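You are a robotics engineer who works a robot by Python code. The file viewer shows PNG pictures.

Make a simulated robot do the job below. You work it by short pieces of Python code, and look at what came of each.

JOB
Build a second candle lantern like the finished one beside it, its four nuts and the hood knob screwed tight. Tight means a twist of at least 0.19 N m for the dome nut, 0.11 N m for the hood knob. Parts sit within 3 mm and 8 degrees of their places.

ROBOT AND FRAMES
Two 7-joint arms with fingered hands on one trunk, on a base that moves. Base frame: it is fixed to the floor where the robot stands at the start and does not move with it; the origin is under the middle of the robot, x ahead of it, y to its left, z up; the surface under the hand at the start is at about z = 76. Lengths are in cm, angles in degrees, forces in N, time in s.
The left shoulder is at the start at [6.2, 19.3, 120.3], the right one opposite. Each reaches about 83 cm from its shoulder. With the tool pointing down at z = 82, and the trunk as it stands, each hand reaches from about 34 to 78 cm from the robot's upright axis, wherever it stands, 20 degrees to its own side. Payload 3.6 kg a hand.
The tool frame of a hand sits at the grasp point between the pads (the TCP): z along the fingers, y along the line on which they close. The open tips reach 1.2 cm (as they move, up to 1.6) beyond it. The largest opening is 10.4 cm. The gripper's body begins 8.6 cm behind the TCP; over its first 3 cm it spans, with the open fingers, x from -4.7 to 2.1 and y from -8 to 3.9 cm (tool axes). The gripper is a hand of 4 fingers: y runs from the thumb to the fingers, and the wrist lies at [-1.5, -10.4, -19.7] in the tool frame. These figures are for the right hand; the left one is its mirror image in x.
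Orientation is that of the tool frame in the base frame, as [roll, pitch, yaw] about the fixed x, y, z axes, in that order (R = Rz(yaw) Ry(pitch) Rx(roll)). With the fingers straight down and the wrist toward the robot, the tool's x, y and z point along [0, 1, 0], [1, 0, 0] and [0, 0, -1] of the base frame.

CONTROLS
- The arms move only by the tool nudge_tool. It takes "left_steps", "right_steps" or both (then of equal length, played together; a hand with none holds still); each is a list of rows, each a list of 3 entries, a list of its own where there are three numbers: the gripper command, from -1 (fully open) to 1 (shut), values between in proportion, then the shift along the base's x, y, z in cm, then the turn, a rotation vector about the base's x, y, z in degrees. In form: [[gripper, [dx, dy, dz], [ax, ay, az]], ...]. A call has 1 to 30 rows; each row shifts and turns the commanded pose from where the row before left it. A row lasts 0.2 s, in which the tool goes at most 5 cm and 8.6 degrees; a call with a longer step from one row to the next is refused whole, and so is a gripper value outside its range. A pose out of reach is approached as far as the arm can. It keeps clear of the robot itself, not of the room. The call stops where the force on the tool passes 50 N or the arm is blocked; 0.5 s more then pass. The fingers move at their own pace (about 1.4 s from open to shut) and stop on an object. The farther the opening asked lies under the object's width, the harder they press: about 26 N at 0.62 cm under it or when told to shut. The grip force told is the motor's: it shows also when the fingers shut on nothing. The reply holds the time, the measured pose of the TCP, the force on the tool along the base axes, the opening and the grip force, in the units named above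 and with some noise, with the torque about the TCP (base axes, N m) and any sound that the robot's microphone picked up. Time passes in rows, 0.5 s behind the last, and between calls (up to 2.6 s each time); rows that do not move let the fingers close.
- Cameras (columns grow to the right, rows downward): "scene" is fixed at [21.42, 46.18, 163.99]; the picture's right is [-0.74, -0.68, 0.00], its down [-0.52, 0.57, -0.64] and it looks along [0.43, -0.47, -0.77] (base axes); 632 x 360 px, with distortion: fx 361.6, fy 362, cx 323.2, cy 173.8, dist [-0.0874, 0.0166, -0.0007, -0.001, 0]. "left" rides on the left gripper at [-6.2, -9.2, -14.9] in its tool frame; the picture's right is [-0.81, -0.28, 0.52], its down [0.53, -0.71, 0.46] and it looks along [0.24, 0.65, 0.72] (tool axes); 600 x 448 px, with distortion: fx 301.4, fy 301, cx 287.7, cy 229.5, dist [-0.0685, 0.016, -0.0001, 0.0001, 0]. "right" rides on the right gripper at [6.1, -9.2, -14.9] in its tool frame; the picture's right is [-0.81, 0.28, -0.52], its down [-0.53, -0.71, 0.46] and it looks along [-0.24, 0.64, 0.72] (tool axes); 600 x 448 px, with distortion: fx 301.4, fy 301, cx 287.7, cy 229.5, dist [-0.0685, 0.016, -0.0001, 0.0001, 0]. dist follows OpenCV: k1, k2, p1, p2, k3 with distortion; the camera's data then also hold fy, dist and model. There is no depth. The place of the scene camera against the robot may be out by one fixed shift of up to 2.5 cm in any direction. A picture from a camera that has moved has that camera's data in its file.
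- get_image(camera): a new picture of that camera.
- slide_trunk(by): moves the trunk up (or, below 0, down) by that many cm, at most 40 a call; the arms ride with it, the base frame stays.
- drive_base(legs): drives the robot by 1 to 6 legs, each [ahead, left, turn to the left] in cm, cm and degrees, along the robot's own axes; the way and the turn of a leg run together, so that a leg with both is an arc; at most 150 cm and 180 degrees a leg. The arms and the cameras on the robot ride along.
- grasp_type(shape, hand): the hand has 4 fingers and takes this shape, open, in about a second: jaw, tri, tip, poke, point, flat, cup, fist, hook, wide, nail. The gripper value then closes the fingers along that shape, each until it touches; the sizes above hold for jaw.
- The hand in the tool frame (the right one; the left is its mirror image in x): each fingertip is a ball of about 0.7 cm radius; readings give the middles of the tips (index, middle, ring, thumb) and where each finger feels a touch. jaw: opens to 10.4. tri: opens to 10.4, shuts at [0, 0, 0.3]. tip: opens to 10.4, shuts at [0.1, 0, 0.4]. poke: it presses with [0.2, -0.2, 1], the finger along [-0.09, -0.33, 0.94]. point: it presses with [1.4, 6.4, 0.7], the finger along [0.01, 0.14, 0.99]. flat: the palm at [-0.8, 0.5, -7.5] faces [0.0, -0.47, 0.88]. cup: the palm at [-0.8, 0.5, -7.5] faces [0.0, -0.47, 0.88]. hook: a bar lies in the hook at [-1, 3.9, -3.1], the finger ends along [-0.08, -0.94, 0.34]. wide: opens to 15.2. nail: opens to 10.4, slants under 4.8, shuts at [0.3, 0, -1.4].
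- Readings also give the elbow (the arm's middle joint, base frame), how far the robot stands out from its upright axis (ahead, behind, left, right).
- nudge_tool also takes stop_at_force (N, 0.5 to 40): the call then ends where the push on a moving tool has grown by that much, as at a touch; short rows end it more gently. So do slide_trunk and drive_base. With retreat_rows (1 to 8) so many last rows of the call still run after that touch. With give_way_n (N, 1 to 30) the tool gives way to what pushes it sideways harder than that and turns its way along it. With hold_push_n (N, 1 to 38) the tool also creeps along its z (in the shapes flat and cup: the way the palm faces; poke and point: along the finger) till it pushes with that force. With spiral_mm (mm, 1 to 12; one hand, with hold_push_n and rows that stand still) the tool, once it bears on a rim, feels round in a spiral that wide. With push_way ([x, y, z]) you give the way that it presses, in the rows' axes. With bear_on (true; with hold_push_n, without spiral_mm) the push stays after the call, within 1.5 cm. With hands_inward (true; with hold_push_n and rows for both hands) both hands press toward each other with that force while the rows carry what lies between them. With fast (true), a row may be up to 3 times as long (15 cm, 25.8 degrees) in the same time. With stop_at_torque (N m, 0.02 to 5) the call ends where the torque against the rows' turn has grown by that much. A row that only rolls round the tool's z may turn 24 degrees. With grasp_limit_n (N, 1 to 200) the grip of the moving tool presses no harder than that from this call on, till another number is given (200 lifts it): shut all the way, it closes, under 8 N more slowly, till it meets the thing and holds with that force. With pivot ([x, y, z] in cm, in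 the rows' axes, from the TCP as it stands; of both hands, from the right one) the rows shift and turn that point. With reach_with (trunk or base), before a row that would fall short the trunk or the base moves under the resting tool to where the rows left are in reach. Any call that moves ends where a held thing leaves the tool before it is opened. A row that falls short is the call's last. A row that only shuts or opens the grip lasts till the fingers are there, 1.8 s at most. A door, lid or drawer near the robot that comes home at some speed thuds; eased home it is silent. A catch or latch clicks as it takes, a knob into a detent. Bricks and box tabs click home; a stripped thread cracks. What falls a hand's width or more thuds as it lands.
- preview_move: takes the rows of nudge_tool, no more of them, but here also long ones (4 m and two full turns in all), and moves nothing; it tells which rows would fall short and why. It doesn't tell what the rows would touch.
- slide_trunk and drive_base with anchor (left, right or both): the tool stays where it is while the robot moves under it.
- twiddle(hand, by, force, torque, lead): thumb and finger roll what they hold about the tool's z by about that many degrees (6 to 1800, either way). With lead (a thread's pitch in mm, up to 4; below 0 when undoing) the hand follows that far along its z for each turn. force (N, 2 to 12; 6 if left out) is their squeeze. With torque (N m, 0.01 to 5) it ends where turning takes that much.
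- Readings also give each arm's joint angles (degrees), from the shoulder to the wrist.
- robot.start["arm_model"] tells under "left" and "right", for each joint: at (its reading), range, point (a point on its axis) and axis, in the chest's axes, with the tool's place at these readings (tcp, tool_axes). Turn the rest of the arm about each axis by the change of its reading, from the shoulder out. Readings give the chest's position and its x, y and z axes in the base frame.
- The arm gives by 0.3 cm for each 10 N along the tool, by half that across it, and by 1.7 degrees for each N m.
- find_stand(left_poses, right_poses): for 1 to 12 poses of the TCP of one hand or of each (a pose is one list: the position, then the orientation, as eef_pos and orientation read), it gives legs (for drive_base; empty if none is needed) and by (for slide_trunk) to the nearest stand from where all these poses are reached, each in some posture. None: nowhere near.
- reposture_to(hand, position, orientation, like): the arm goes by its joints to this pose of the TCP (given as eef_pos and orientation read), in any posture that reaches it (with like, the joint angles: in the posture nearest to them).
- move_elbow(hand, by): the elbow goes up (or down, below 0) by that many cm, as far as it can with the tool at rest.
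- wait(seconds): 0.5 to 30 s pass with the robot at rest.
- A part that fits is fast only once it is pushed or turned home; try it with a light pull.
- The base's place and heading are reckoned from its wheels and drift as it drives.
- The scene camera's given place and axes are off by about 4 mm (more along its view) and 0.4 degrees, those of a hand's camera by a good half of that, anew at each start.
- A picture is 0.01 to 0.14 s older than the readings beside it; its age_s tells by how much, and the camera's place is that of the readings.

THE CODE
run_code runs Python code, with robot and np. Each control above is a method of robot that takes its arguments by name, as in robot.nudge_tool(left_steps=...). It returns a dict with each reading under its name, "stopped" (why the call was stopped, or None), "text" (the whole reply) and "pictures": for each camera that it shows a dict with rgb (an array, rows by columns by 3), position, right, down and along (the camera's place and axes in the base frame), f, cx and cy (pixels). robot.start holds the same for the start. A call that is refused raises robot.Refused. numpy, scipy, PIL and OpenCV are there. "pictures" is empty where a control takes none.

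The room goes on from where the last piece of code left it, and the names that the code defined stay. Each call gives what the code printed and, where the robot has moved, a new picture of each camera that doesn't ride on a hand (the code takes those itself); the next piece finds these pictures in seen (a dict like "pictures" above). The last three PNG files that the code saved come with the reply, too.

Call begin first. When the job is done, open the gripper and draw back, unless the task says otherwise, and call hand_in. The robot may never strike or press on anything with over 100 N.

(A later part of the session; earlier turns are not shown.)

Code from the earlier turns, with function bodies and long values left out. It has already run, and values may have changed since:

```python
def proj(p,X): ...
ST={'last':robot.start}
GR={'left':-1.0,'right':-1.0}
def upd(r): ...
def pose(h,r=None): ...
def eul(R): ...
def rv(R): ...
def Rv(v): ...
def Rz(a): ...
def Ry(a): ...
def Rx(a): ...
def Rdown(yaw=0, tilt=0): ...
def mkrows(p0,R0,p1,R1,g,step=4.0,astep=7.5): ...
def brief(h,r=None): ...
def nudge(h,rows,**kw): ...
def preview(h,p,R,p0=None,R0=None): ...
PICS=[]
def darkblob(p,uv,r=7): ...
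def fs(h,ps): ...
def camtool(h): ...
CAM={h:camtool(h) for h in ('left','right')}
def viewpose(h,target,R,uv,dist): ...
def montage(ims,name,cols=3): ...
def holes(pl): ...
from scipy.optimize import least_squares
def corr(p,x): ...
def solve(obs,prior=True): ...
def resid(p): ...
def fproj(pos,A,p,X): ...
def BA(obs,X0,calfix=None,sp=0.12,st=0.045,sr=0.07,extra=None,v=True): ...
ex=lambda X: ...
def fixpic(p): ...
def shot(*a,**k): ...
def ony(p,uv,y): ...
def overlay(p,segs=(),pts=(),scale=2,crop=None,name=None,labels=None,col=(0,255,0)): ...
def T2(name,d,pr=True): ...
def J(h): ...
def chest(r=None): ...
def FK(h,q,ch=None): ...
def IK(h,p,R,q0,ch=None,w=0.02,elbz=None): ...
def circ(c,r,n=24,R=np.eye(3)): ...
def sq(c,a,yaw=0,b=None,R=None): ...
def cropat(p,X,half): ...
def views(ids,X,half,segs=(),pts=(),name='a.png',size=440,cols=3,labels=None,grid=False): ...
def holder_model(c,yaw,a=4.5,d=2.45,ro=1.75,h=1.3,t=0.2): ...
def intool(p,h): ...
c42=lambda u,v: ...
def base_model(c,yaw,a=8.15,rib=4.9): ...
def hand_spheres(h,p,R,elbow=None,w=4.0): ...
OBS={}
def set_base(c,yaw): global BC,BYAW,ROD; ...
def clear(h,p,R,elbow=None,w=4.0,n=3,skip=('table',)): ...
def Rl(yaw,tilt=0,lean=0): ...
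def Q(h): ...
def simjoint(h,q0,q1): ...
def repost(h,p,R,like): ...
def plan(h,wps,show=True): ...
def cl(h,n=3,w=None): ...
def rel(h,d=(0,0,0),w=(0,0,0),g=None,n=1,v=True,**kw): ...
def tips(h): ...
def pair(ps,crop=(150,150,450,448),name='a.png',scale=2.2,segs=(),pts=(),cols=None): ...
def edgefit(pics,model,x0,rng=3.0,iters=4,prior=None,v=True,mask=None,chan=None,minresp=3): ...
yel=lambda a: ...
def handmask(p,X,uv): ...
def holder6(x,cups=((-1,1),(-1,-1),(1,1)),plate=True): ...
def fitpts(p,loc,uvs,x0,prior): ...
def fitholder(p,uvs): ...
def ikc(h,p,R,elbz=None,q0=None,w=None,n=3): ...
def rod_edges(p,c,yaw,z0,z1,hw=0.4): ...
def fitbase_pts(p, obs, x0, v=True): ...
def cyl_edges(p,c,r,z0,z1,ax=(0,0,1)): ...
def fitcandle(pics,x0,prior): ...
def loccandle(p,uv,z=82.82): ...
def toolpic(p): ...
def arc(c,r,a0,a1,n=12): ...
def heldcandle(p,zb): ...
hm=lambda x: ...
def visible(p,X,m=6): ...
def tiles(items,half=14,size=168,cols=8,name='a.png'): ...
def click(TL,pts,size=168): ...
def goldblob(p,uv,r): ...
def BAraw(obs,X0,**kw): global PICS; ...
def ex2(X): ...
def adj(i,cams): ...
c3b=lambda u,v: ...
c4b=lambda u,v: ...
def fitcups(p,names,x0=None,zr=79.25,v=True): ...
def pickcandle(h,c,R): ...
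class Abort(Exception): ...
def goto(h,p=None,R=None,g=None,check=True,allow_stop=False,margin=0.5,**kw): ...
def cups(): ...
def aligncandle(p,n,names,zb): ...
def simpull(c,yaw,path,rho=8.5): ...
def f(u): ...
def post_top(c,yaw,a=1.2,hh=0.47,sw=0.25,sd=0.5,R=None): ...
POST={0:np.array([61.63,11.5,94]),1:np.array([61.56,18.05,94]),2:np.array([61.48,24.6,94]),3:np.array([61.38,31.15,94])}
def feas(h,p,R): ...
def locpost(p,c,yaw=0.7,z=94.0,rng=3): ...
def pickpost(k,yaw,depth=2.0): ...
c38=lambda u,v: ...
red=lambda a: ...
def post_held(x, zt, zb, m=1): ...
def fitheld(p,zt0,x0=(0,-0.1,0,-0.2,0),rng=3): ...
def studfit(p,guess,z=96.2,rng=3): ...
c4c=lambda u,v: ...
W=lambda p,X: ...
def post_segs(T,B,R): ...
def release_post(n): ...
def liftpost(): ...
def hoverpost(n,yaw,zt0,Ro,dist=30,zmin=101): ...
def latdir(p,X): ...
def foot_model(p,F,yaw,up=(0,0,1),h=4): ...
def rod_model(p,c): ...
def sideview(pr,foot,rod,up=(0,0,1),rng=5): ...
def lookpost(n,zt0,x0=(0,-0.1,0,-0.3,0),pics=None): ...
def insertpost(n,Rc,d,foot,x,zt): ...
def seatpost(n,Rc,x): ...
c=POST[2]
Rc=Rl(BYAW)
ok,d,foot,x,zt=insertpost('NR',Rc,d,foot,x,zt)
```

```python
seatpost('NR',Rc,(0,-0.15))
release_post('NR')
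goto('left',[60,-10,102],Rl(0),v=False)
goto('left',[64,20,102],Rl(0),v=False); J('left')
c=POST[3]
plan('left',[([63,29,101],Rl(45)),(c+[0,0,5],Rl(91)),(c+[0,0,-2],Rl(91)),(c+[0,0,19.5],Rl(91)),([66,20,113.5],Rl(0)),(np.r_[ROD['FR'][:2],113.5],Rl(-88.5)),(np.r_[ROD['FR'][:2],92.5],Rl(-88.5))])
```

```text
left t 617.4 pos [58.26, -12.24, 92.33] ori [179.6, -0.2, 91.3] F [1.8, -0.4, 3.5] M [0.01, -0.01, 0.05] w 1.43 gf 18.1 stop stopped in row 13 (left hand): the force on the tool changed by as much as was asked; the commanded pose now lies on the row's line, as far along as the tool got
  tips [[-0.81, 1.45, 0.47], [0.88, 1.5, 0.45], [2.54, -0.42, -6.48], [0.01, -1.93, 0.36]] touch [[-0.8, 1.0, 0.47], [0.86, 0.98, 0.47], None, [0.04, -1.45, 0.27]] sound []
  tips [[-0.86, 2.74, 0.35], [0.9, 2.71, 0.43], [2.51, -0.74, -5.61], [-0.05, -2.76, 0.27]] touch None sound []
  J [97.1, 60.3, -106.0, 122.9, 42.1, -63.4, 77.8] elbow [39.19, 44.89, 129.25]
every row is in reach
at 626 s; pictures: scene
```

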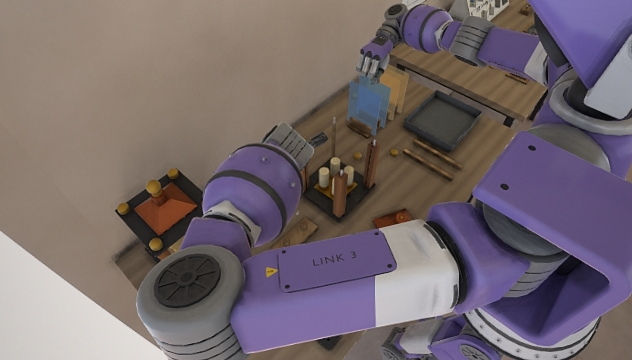

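```python
OBS.pop('post2',None)
goto('left',[63,29,101],Rl(45),v=False); J('left')
Rg,pg=pickpost(3,90,depth=2.3)
```

```text
J [94.3, 61.7, -104.2, 120.3, 42.9, -87.3, 110.9] elbow [38.45, 45.49, 128.46]
pic 142 left
fit [61.414 31.303  0.75 ] n [39] med res 0.14
left t 635.1 pos [61.54, 31.37, 92.12] ori [179.9, -0.1, -179.1] F [-0.4, 0.3, 0.0] M [0.01, 0.0, -0.03] w 4.83 gf 0.1 stop None
  clear [('knuck-model', 8.3), ('palm-model', 8.8), ('thumb-model', 9.1)]
  J [81.6, 48.8, -101.4, 99.4, 53.9, -99.8, 148.2] elbow [42.82, 40.96, 123.62]
left t 637.8 pos [61.4, 31.38, 92.21] ori [179.8, -0.1, -179.2] F [0.2, 1.1, 1.2] M [0.03, -0.02, -0.03] w 1.19 gf 17.9 stop None
  tips [[-0.78, 1.08, 0.27], [0.99, 0.99, 0.37], [2.43, -0.65, -6.37], [0.01, -1.76, 0.25]] touch [[-0.82, 0.61, 0.45], [1.0, 0.62, 0.42], None, [0.11, -1.62, 0.11]] sound []
pic 143 left
at 638 s; pictures: scene, a.png
```

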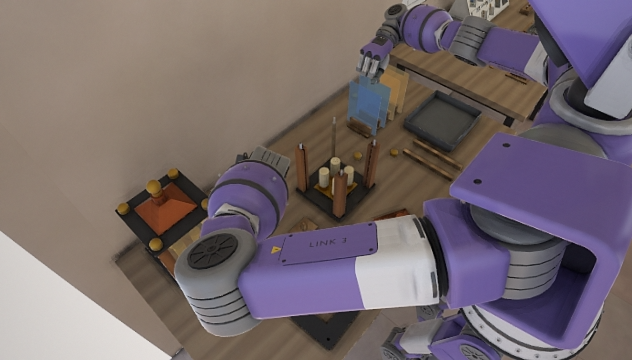

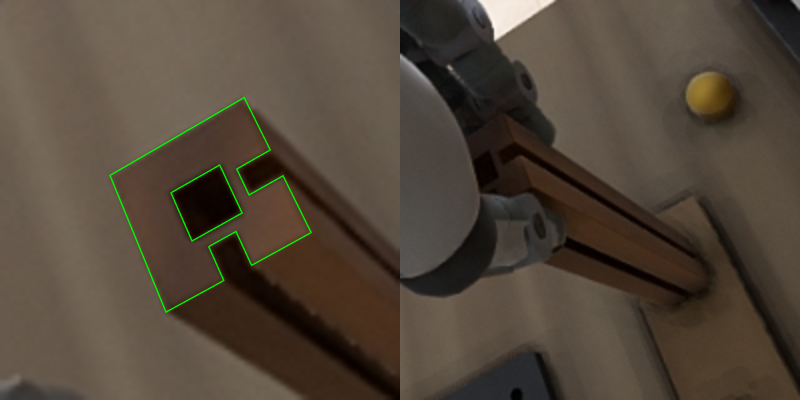

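```python
Ro=Rl(66,35,0); po=viewpose('right',np.r_[ROD['FR'][:2],97],Ro,(170,200),31); po[2]=102; print(po)
goto('right',po,Ro,v=False); cl('right')
liftpost()
goto('left',[66,20,113.8],Rl(0),v=False)
Rc=Rl(-90+BYAW); goto('left',np.r_[ROD['FR'][:2],113.5]+Rc@[0,0.4,0],Rc,v=False,fine=1); cl('left'); tips('left')
d,foot,x,zt=lookpost('FR',-1.9,(0.1,-0.45,0.1,-0.45,0))
```

```text
[ 75.34 -27.38 102.  ]
  clear [('thumb-panes', 5.1), ('palm-panes', 12.0), ('cuff-panes', 12.9)]
  J [57.6, 42.2, -34.7, 45.6, 125.3, -75.1, -90.3] elbow [40.57, -39.14, 116.2]
  clear [('drum-wall', 14.8), ('knuck-wall', 15.9), ('cuff-wall', 16.2)]
  J [101.2, 4.3, -88.1, 54.7, 114.7, -64.1, -42.9] elbow [52.65, 18.74, 131.89]
  tips [[-0.62, 1.14, 0.32], [0.87, 0.98, 0.44], [2.49, -0.44, -6.63], [0.0, -1.76, 0.3]] touch [[-0.6, 0.66, 0.49], [0.84, 0.5, 0.38], None, [0.11, -1.57, 0.2]] sound []
pic 144 left
pic 145 right
held zt -1.56 [ 0.31 -0.45  0.56 -0.37 -1.87]
foot [ 72.46 -11.91  98.  ] left lateral -0.50 [0.78 0.63] right lateral 0.48 [-0.95  0.32] foot z(right) 98.57 => shift [-0.55 -0.12]  left only [-0.78  0.09]
at 653 s; pictures: scene, a.png
```

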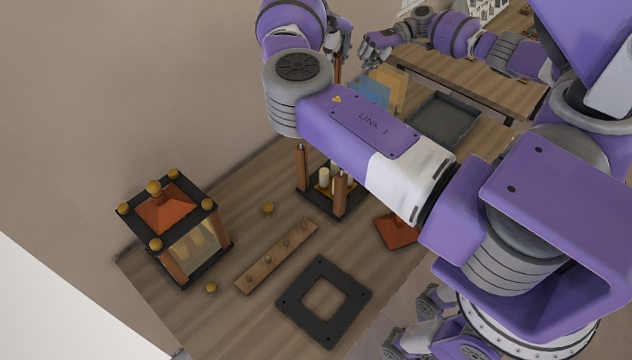

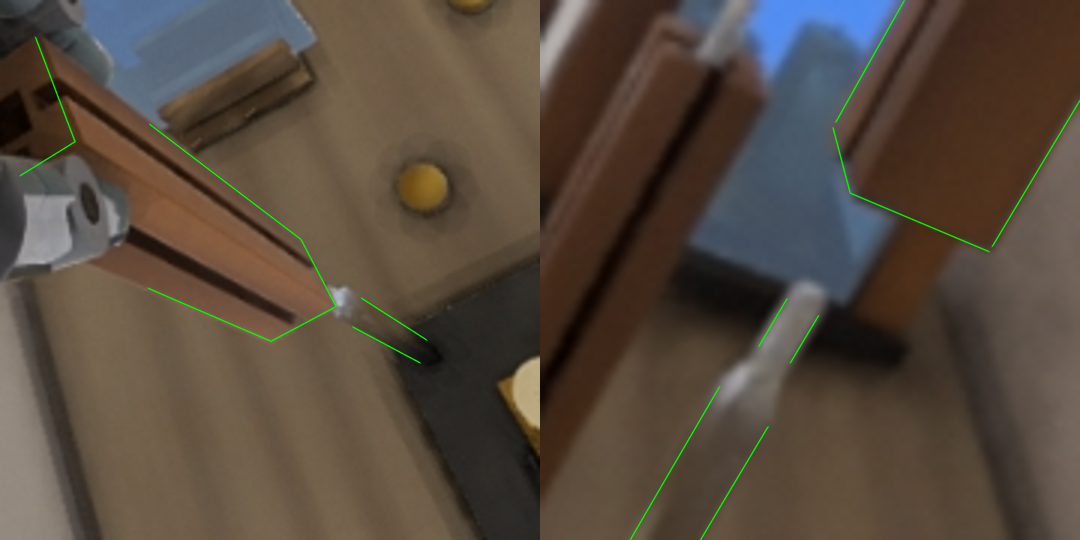

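```python
_look=lookpost
def lookpost(n,zt0,x0=(0,-0.1,0,-0.3,0),pics=None): return _look(n,zt0,(0.2,-0.45,x0[2],x0[3],0),pics)
ok,d,foot,x,zt=insertpost('FR',Rc,d,foot,x,zt); print(ok)
```

```text
pic 146 left
pic 147 right
held zt -1.16 [ 0.4  -0.44  0.71 -0.4  -1.12]
foot [ 72.02 -12.25  96.65] left lateral 0.11 [0.77 0.64] right lateral 0.10 [-0.95  0.31] foot z(right) 96.86 => shift [-0.04  0.21]  left only [-0.35  0.43]
left t 659.2 pos [71.13, -12.25, 107.91] ori [-180.0, -0.2, 1.5] F [-0.5, -0.3, 0.2] M [-0.03, -0.02, 0.03] w 1.08 gf 18.2 stop None
True
at 660 s; pictures: scene, a.png
```

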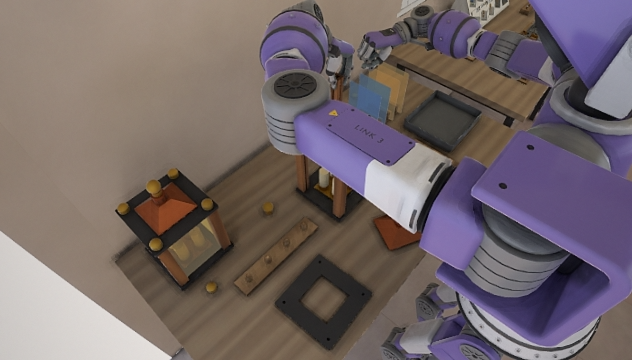

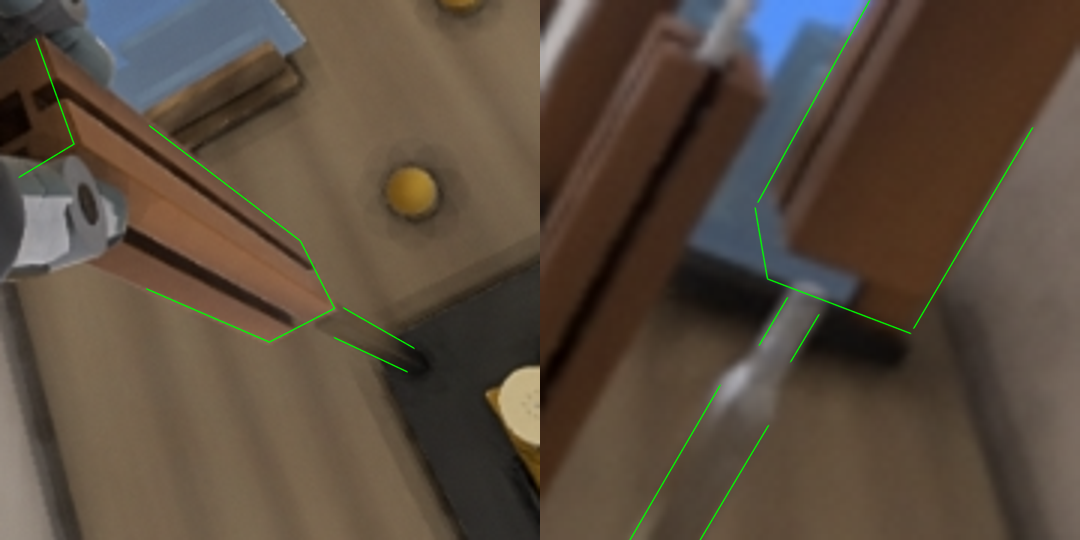

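```python
seatpost('FR',Rc,(0.25,-0.45))
release_post('FR')
goto('right',[66,-32,108],Rl(66,10,0),v=False)
goto('left',[71,-10,103],Rc,v=False)
goto('left',[72,2,103],Rl(-60,-10,0),v=False)
pa=shot('left','a.png')
goto('left',[63,2,103],Rl(-20,-10,10),v=False)
pb=shot('left','b.png')
```

```text
left t 667.1 pos [71.62, -12.42, 94.17] ori [179.9, -0.1, 1.5] F [6.2, -4.2, -2.6] M [-0.02, -0.01, -0.07] w 1.13 gf 17.7 stop stopped in row 12 (left hand): the force on the tool changed by as much as was asked; the commanded pose now lies on the row's line, as far along as the tool got
  ERR 1.98 0.1
  tips [[-0.82, 1.09, 0.42], [0.89, 1.04, 0.42], [2.49, -0.44, -6.63], [0.06, -1.75, 0.38]] touch [[-0.92, 0.62, 0.37], [0.84, 0.55, 0.46], None, [0.08, -1.48, 0.2]] sound []
  tips [[-0.91, 2.58, 0.42], [0.85, 2.72, 0.44], [2.42, -0.71, -5.6], [0.03, -2.77, 0.4]] touch None sound []
pic 148 left
pic 149 left
at 680 s; pictures: scene, a.png, b.png
```

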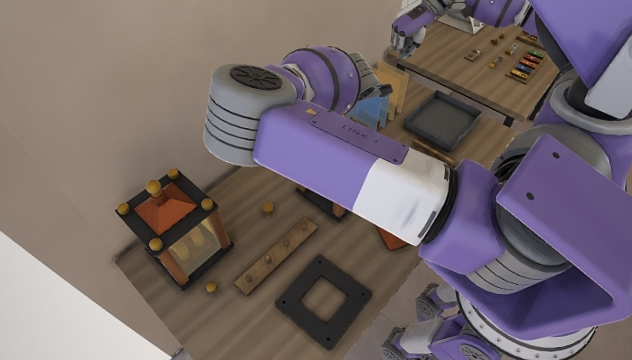

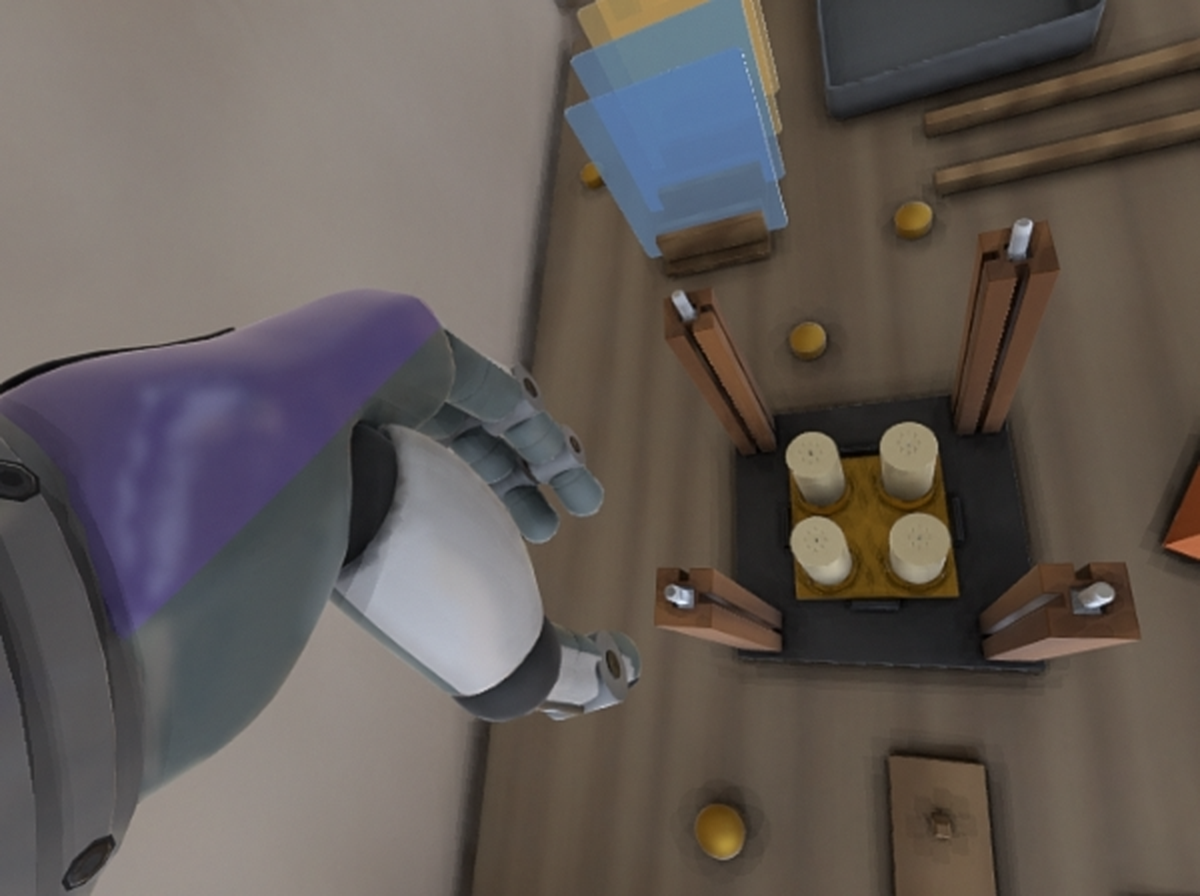

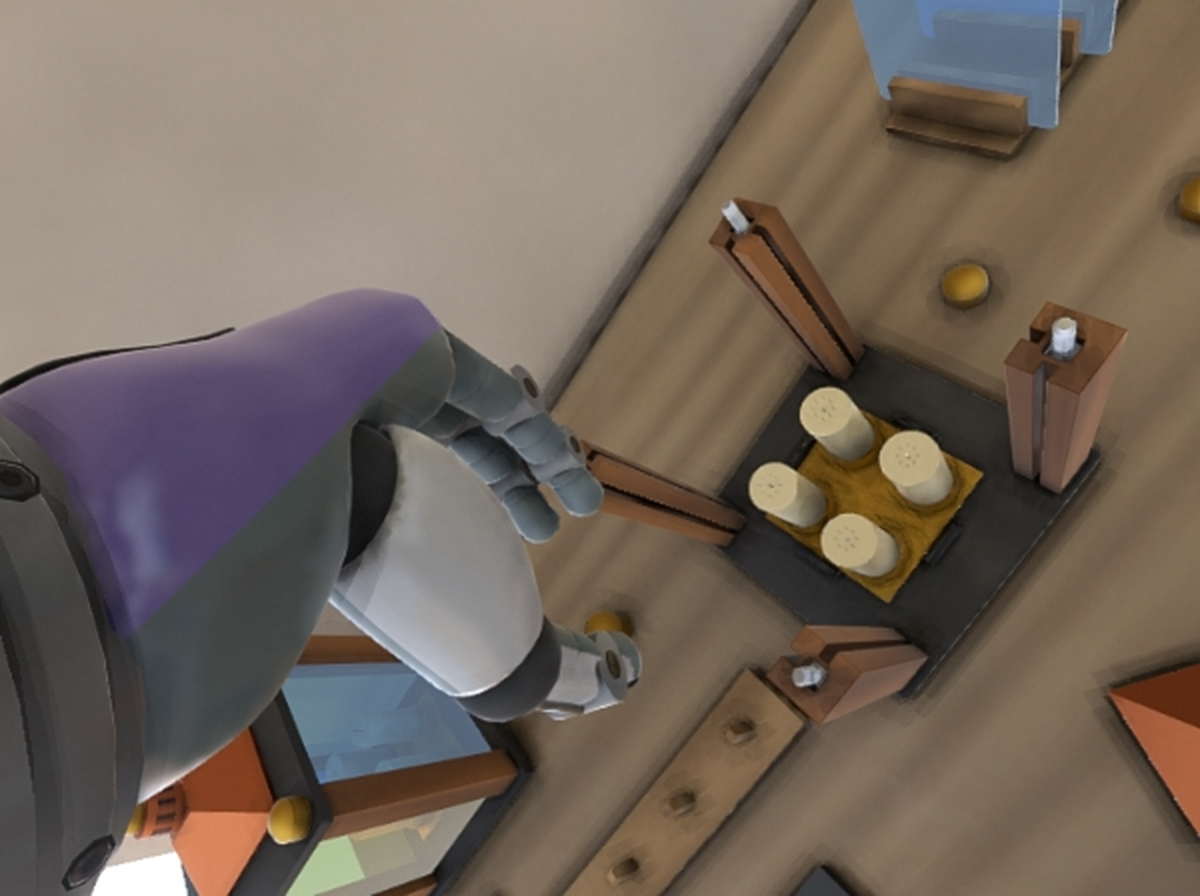

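```python
PROT=dict(NL=0,FL=-90,FR=180,NR=90); PT={}
for n in ROD:
    ps=[p for p in (pa,pb) if visible(p,np.r_[ROD[n][:2],94.6],15)]
    x=edgefit(ps,lambda x:post_top(x[:3],x[3]+PROT[n],1.2,.425,.23,.57)[:1],np.r_[ROD[n][:2],94.5,BYAW],rng=3,prior=[.5,.5,.5 if len(ps)>1 else .05,4],iters=5); PT[n]=x
ims=[overlay(pa,post_top(x[:3],x[3]+PROT[n],1.2,.425,.23,.57)[:1],scale=6,crop=cropat(pa,x[:3],28)) for n,x in PT.items()]; montage(ims,'a.png',4)
def pane_rect(c,yaw,w=12.1,h=16.7,roll=0,pitch=0):
    R=Rz(yaw)@Rx(pitch)@Ry(roll); return np.array(c)+np.array([[-w/2,0,0],[w/2,0,0],[w/2,0,-h],[-w/2,0,-h],[-w/2,0,0]])@R.T
def pane_vis(x): 
    r=pane_rect(x[:3],x[3],x[4],x[5],0,x[6]); return [r[:2],np.array([r[1],r[1]*.1+r[2]*.9]),np.array([r[0],r[3],r[3]*.85+r[2]*.15])]
x=edgefit([PICS[i] for i in (72,148,46,58,98,44)],pane_vis,[75.4,-30.9,93.4,0,12.1,16.7,0],rng=4,iters=6,prior=[1,1,1,3,1,1,3]); PN0=x
views([72,148,98],x[:3]-[0,0,8],105,[pane_rect(x[:3],x[3],x[4],x[5],0,x[6])],name='b.png',size=460)
```

```text
fit [57.818  1.354 94.572  1.709] n [33, 28] med res 0.13
fit [71.415  1.621 94.508 -0.051] n [32, 19] med res 0.21
fit [ 71.667 -11.838  94.677   4.917] n [31, 25] med res 0.14
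fit [ 58.109 -12.192  94.592   1.534] n [30, 33] med res 0.13
fit [ 75.387 -30.778  93.519   2.226  12.229  17.223  -0.404] n [145, 150, 120, 44, 54, 108] med res 0.28
at 680 s; pictures: a.png, b.png
```

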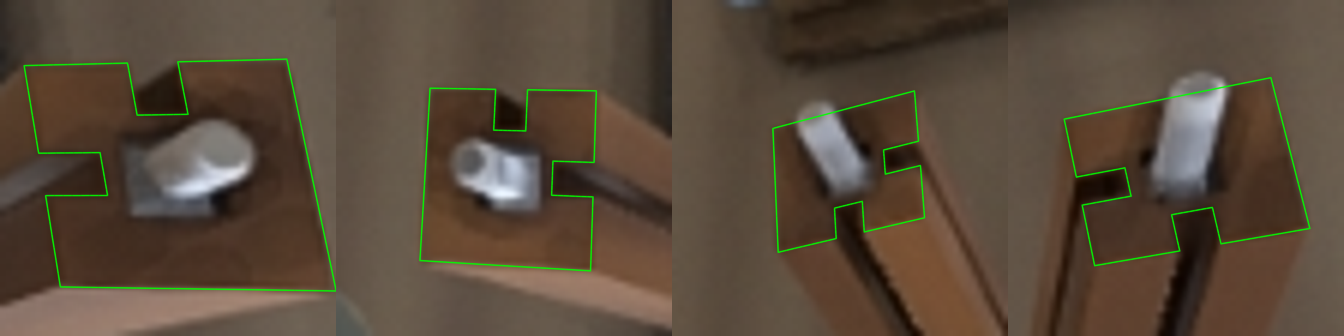

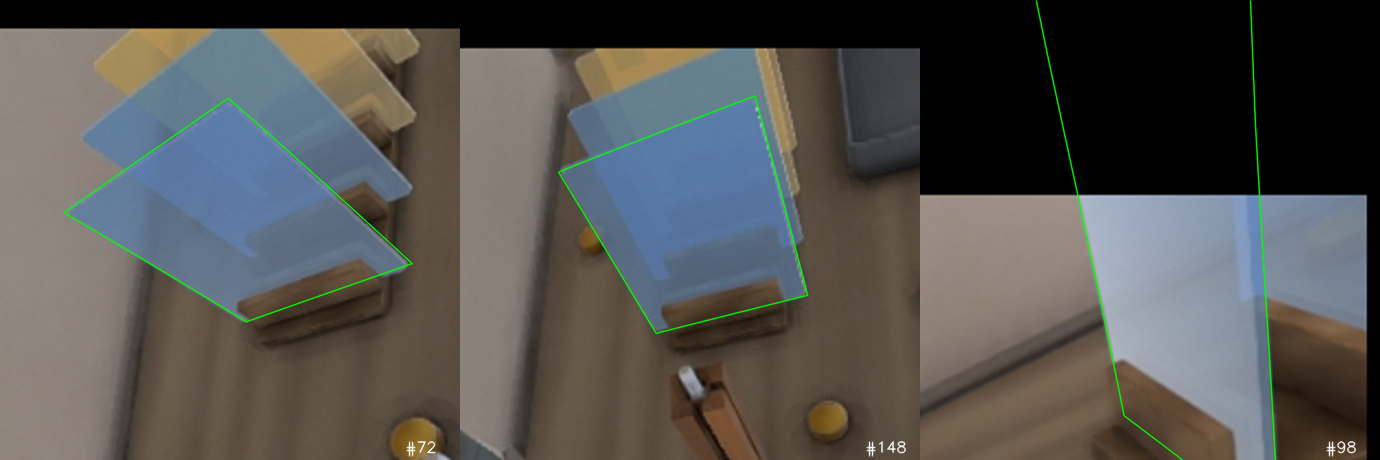

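```python
set_base([64.75,-5.26],1.3)
for n,c in ROD.items(): OBS['P'+n]=(np.array([c[0]-1.25,c[1]-1.25,76]),np.array([c[0]+1.25,c[1]+1.25,94.7]))
goto('left',[66,10,108],Rl(-30),v=False); goto('left',[62,32,114],Rl(-35),v=False); J('left')
goto('right',[66,-32,112],Rl(70,0,0),v=False)
r=upd(robot.slide_trunk(by=-8)); print(r['chest position'])
r=upd(robot.grasp_type(shape='tri',hand='right')); GR['right']=-1
c=PN0[:3].copy(); Rg=Rl(90+1.5)
plan('right',[(c+[0,0,6],Rg),(c+[0,0,-1.7],Rg),(c+[0,0,19],Rg),([64.6,1.5,112],Rg),([64.6,1.5,92.7],Rg)])
goto('right',c+[0,-1,6],Rg,g=0.35,v=False); cl('right')
pa=shot('right'); overlay(pa,[pane_rect(PN0[:3],PN0[3],12.1,16.8)],name='a.png');
```

```text
J [124.0, 82.6, -111.5, 110.2, 99.8, -56.1, -9.2] elbow [27.68, 49.96, 132.63]
[23.95, 0.05, 122.69]
every row is in reach
  clear [('thumb-panes', 6.6), ('index-panes', 7.0), ('knuck-panes', 10.1)]
  J [87.4, 40.1, -32.8, 52.3, 87.8, -105.6, -84.7] elbow [49.13, -38.27, 113.37]
pic 150 right
at 690 s; pictures: scene, a.png
```

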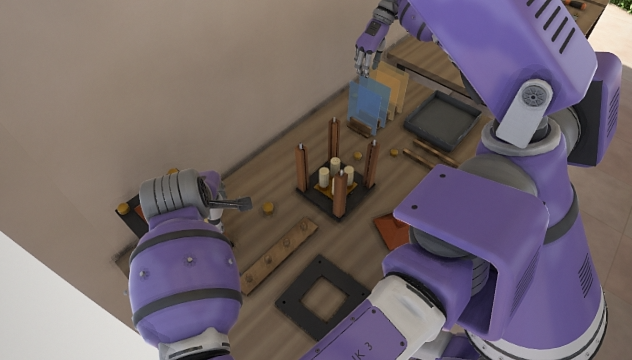

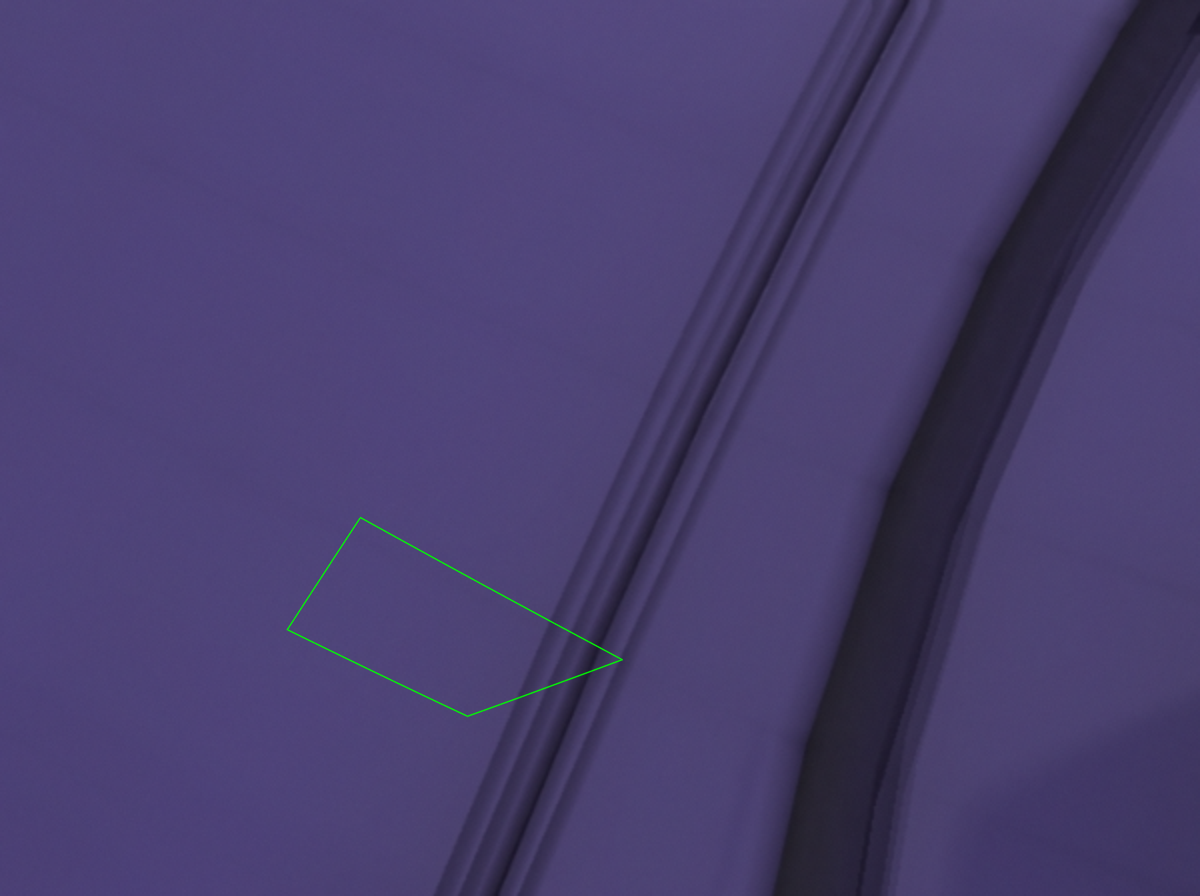

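```python
upd(robot.move_elbow(hand='right',by=10)); J('right')
pa=shot('right'); overlay(pa,[pane_rect(PN0[:3],PN0[3],12.1,16.8)],name='a.png');
def camclear(h,p,R,el):
    m=1 if h=='left' else -1
    W_=p+R@np.array([1.5*m,-10.4,-19.7]); d=el-W_; d/=np.linalg.norm(d); c=p+R@CAM[h][0]; s_=(c-W_)@d
    return round(float(s_),1),round(float(np.linalg.norm(c-W_-d*s_)),1)
print(camclear('right',*pose('right'),np.array(ST['last']['right_elbow'])),camclear('right',*pose('right'),np.array([49.13,-38.27,113.37])))
```

```text
J [117.7, 48.3, -106.2, 52.1, 138.0, -82.6, -94.4] elbow [48.57, -40.66, 123.0]
pic 151 right
(7.0, 5.8) (8.5, 3.1)
at 693 s; pictures: scene, a.png
```

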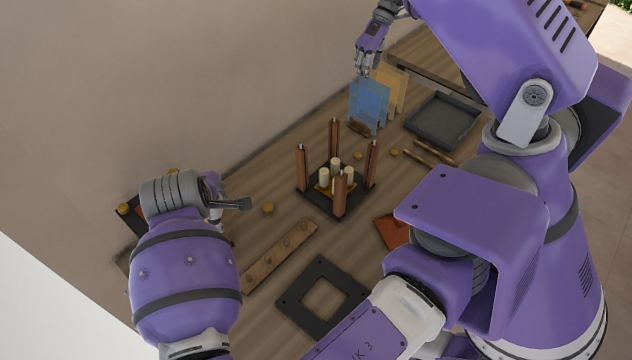

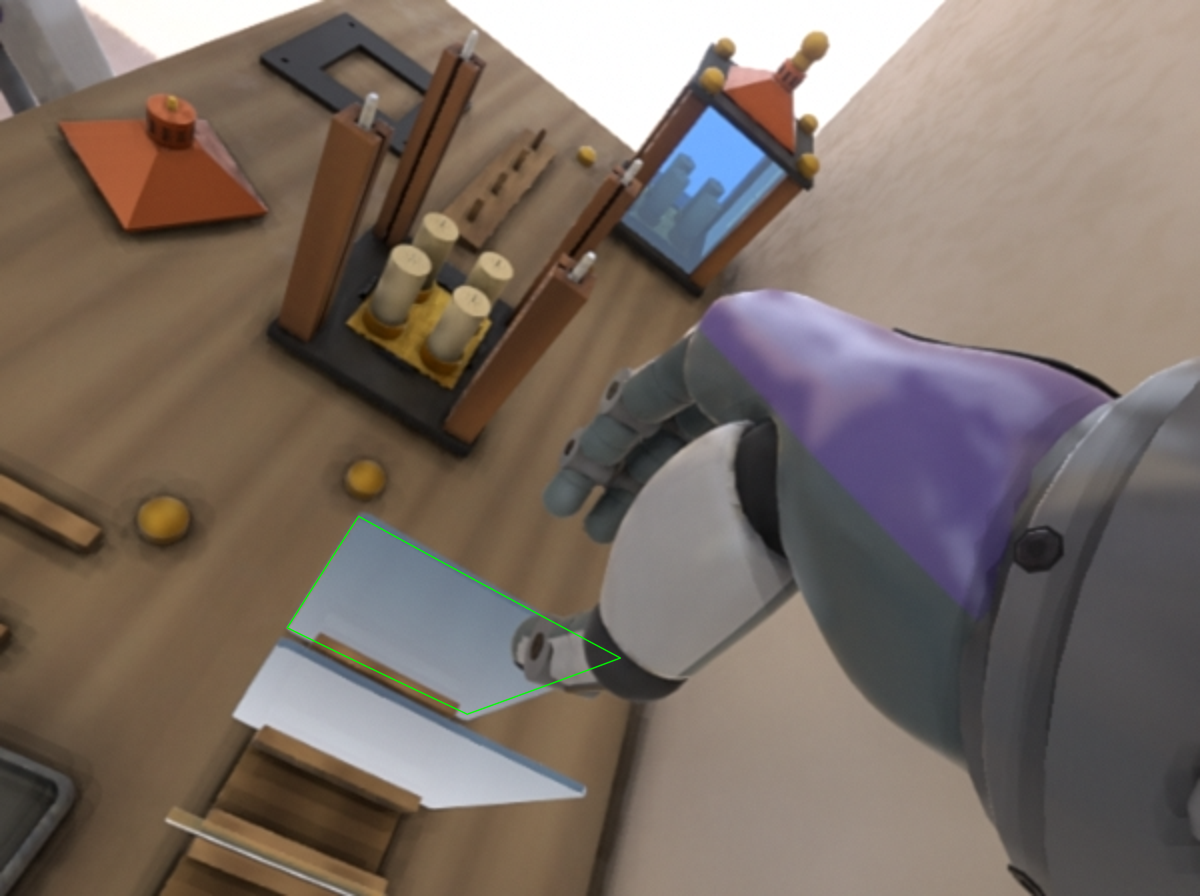

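```python
OBS['panes']=(np.array([69,-47.5,76]),np.array([82,-35.7,93.8]))
c=np.array([75.45,-30.7,93.45])
goto('right',c+[0,0,2.5],Rg,g=0.45,v=False)
goto('right',c+[0,0,-1.9],Rg,step=1.5,stop_at_force=4,fine=1,margin=0.2); cl('right')
rel('right',g=1,grasp_limit_n=7,v=False); tips('right')
rel('right',g=1,n=3,grasp_limit_n=18); tips('right')
pg=shot('right')
r=rel('right',[0,0,5],n=8,stop_at_force=8); upd(robot.wait(seconds=.5)); brief('right'); tips('right')
pa=shot('right',wait=False)
pair([pg,pa],crop=(100,170,360,448),scale=2.6)
```

```text
right t 697.8 pos [75.55, -30.65, 91.59] ori [-179.6, 0.0, -178.6] F [0.0, 0.5, -0.9] M [0.02, 0.01, -0.03] w 2.73 gf 0.0 stop None
  clear [('thumb-panes', 1.2), ('palm-panes', 4.9), ('index-panes', 6.6)]
  J [109.1, 45.5, -106.9, 50.2, 138.7, -75.2, -99.0] elbow [49.69, -39.63, 119.44]
  tips [[0.87, 0.27, 0.36], [-0.9, 0.4, 0.32], [-2.5, -0.65, -5.74], [-0.04, -0.95, 0.32]] touch [[0.91, -0.2, 0.41], [-0.87, -0.21, 0.27], None, [-0.02, -0.52, 0.32]] sound []
right t 700.1 pos [75.54, -30.66, 91.57] ori [-179.7, 0.0, -178.6] F [0.1, 0.4, -0.2] M [0.05, 0.02, 0.01] w 0.01 gf 18.1 stop None
  tips [[0.83, 0.29, 0.39], [-0.9, 0.32, 0.32], [-2.5, -0.56, -6.38], [0.02, -0.91, 0.37]] touch [[0.81, -0.12, 0.58], [-0.88, -0.16, 0.35], None, [0.03, -0.44, 0.35]] sound []
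pic 152 right
right t 703.0 pos [75.54, -30.66, 96.45] ori [-179.7, 0.1, -178.6] F [-0.3, 0.0, -1.6] M [0.03, 0.02, -0.03] w 0.01 gf 18.0 stop None
right t 703.5 pos [75.53, -30.69, 96.44] ori [-179.7, 0.0, -178.6] F [-0.4, 0.2, -1.5] M [0.05, -0.01, -0.02] w 0.01 gf 18.2 stop None
  tips [[0.78, 0.41, 0.48], [-0.78, 0.4, 0.34], [-2.53, -0.37, -6.51], [-0.06, -0.82, 0.34]] touch [[0.83, -0.03, 0.41], [-0.82, -0.01, 0.39], None, [0.07, -0.25, 0.37]] sound []
pic 153 right
at 703 s; pictures: scene, a.png
```

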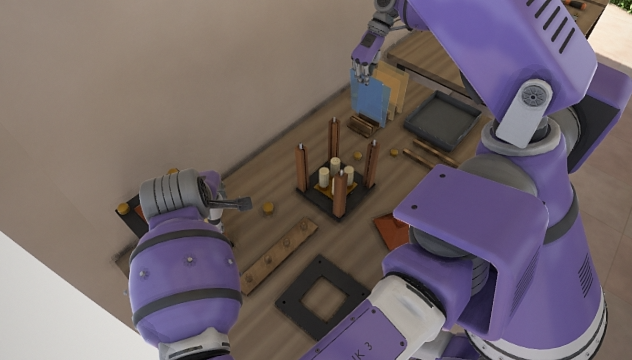

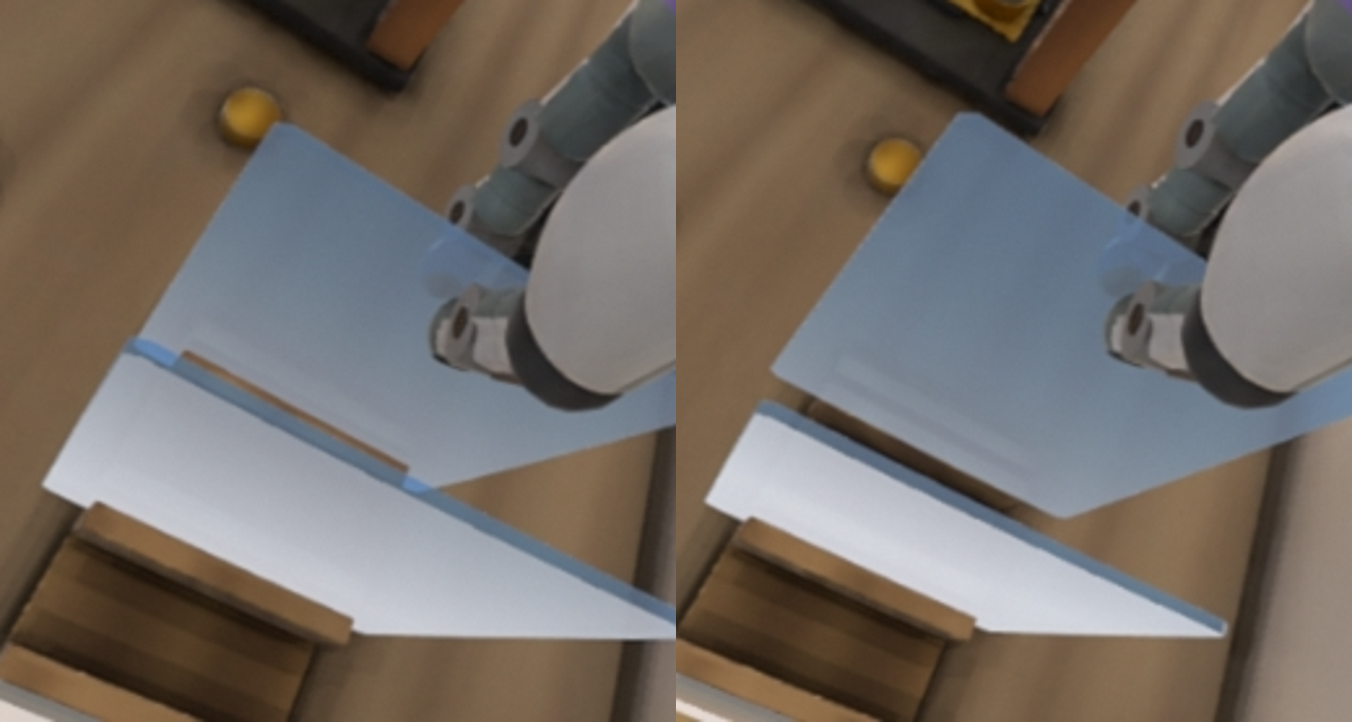

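```python
PW,PH,PTH=12.1,16.8,0.3
def pane_frame(x,yp):
    R=Rv([x[2],0,0])@Rv([0,x[3],0])@Rz(x[4]); o=np.array([0,yp,0.38]); return R,o+R@[x[0],0,x[1]-0.38]   # o: top centre
def pane_edges(x,yp,m=1):
    R,o=pane_frame(x,yp); f=lambda a,b,c:o+R@[a*m,b,c]; w=PW/2;t=PTH/2
    return [np.array([f(w-.4,t,0),f(1.8,t,0)]),np.array([f(w,-t,.6),f(w,-t,PH-.4)]),np.array([f(w-.4,-t,PH),f(-w+.4,-t,PH)]),np.array([f(-w,-t,PH-.4),f(-w,-t,3.5)])]
def fitpane(p,x0,h='right',rng=4,v=True):
    t=np.array(p['tips']); yp=((t[0,1]+t[1,1])/2+t[3,1])/2+0.05
    q=toolpic(p); m=1 if h=='right' else -1
    x=edgefit([q],lambda x:pane_edges(x,yp,m),x0,rng=rng,iters=6,prior=[.5,.5,5,3,3],v=v)
    R,o=pane_frame(x,yp)
    B=[W(p,o+R@[s*m*PW/2,0,PH]) for s in (1,-1)]
    return x,yp,B,[W(p,e) for e in pane_edges(x,yp,m)]
def panestart(p,uvA,uvB,uvT,h='right',zt=-1.9):
    t=np.array(p['tips']); yp=((t[0,1]+t[1,1])/2+t[3,1])/2+0.05; q=toolpic(p); m=1 if h=='right' else -1
    def f(x):
        R,o=pane_frame(x,yp); X=[o+R@[m*PW/2,-.15,PH],o+R@[-m*PW/2,-.15,PH],o+R@[m*PW/2,0,0]]
        return np.r_[(proj(q,X)-np.array([uvA,uvB,uvT])).ravel(),(x-[0,zt,0,0,0])/[.5,.5,10,5,5]]
    return least_squares(f,[0,zt,0,0,0]).x
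cc=lambda u,v:((u-676+.5)/2.6-.5+100,(v+.5)/2.6-.5+170)
xp=panestart(pa,cc(770,373),cc(1066,519),cc(968,112)); print(xp)
xp,yp,B,segs=fitpane(pa,xp); print(B)
goto('right',[75,-29,113],Rg,v=False); J('right')
Rc=Rl(90+BYAW); mid=(ROD['NL']+ROD['FL'])/2
goto('right',[mid[0],mid[1]+1,113],Rc,v=False); cl('right'); print(camclear('right',*pose('right'),np.array(ST['last']['right_elbow'])))
pa=shot('right',wait=False)
xp,yp,B,segs=fitpane(pa,xp,rng=6); print(B)
def ptops(names): 
    return sum([post_top(np.r_[ROD[n][:2],94.58],BYAW+PROT[n],1.2,.425,.23,.57)[:1] for n in names],[])
overlay(pa,segs+ptops(ROD),scale=3.5,crop=(70,170,400,448),name='a.png');
```

```text
[-0.12 -2.34  4.38  2.49 -0.86]
fit [ 0.045 -2.3    4.589  2.346 -0.66 ] n [144] med res 0.09
[array([ 68.9 , -32.26,  82.26]), array([ 80.98, -31.87,  81.75])]
  J [131.3, 46.5, -102.6, 54.5, 136.4, -92.7, -80.8] elbow [48.03, -39.89, 128.33]
  clear [('thumb-rodFL', 18.7), ('thumb-rodNL', 18.7), ('index-rodFL', 18.9)]
  J [140.3, 30.5, -105.9, 98.8, 132.7, -53.0, -35.0] elbow [51.35, -32.83, 134.26]
(2.8, 8.6)
pic 154 right
fit [ 0.182 -1.92   5.174  2.272  1.846] n [140] med res 0.11
[array([57.91,  1.06, 98.47]), array([70.  ,  0.93, 98.05])]
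at 708 s; pictures: scene, a.png
```

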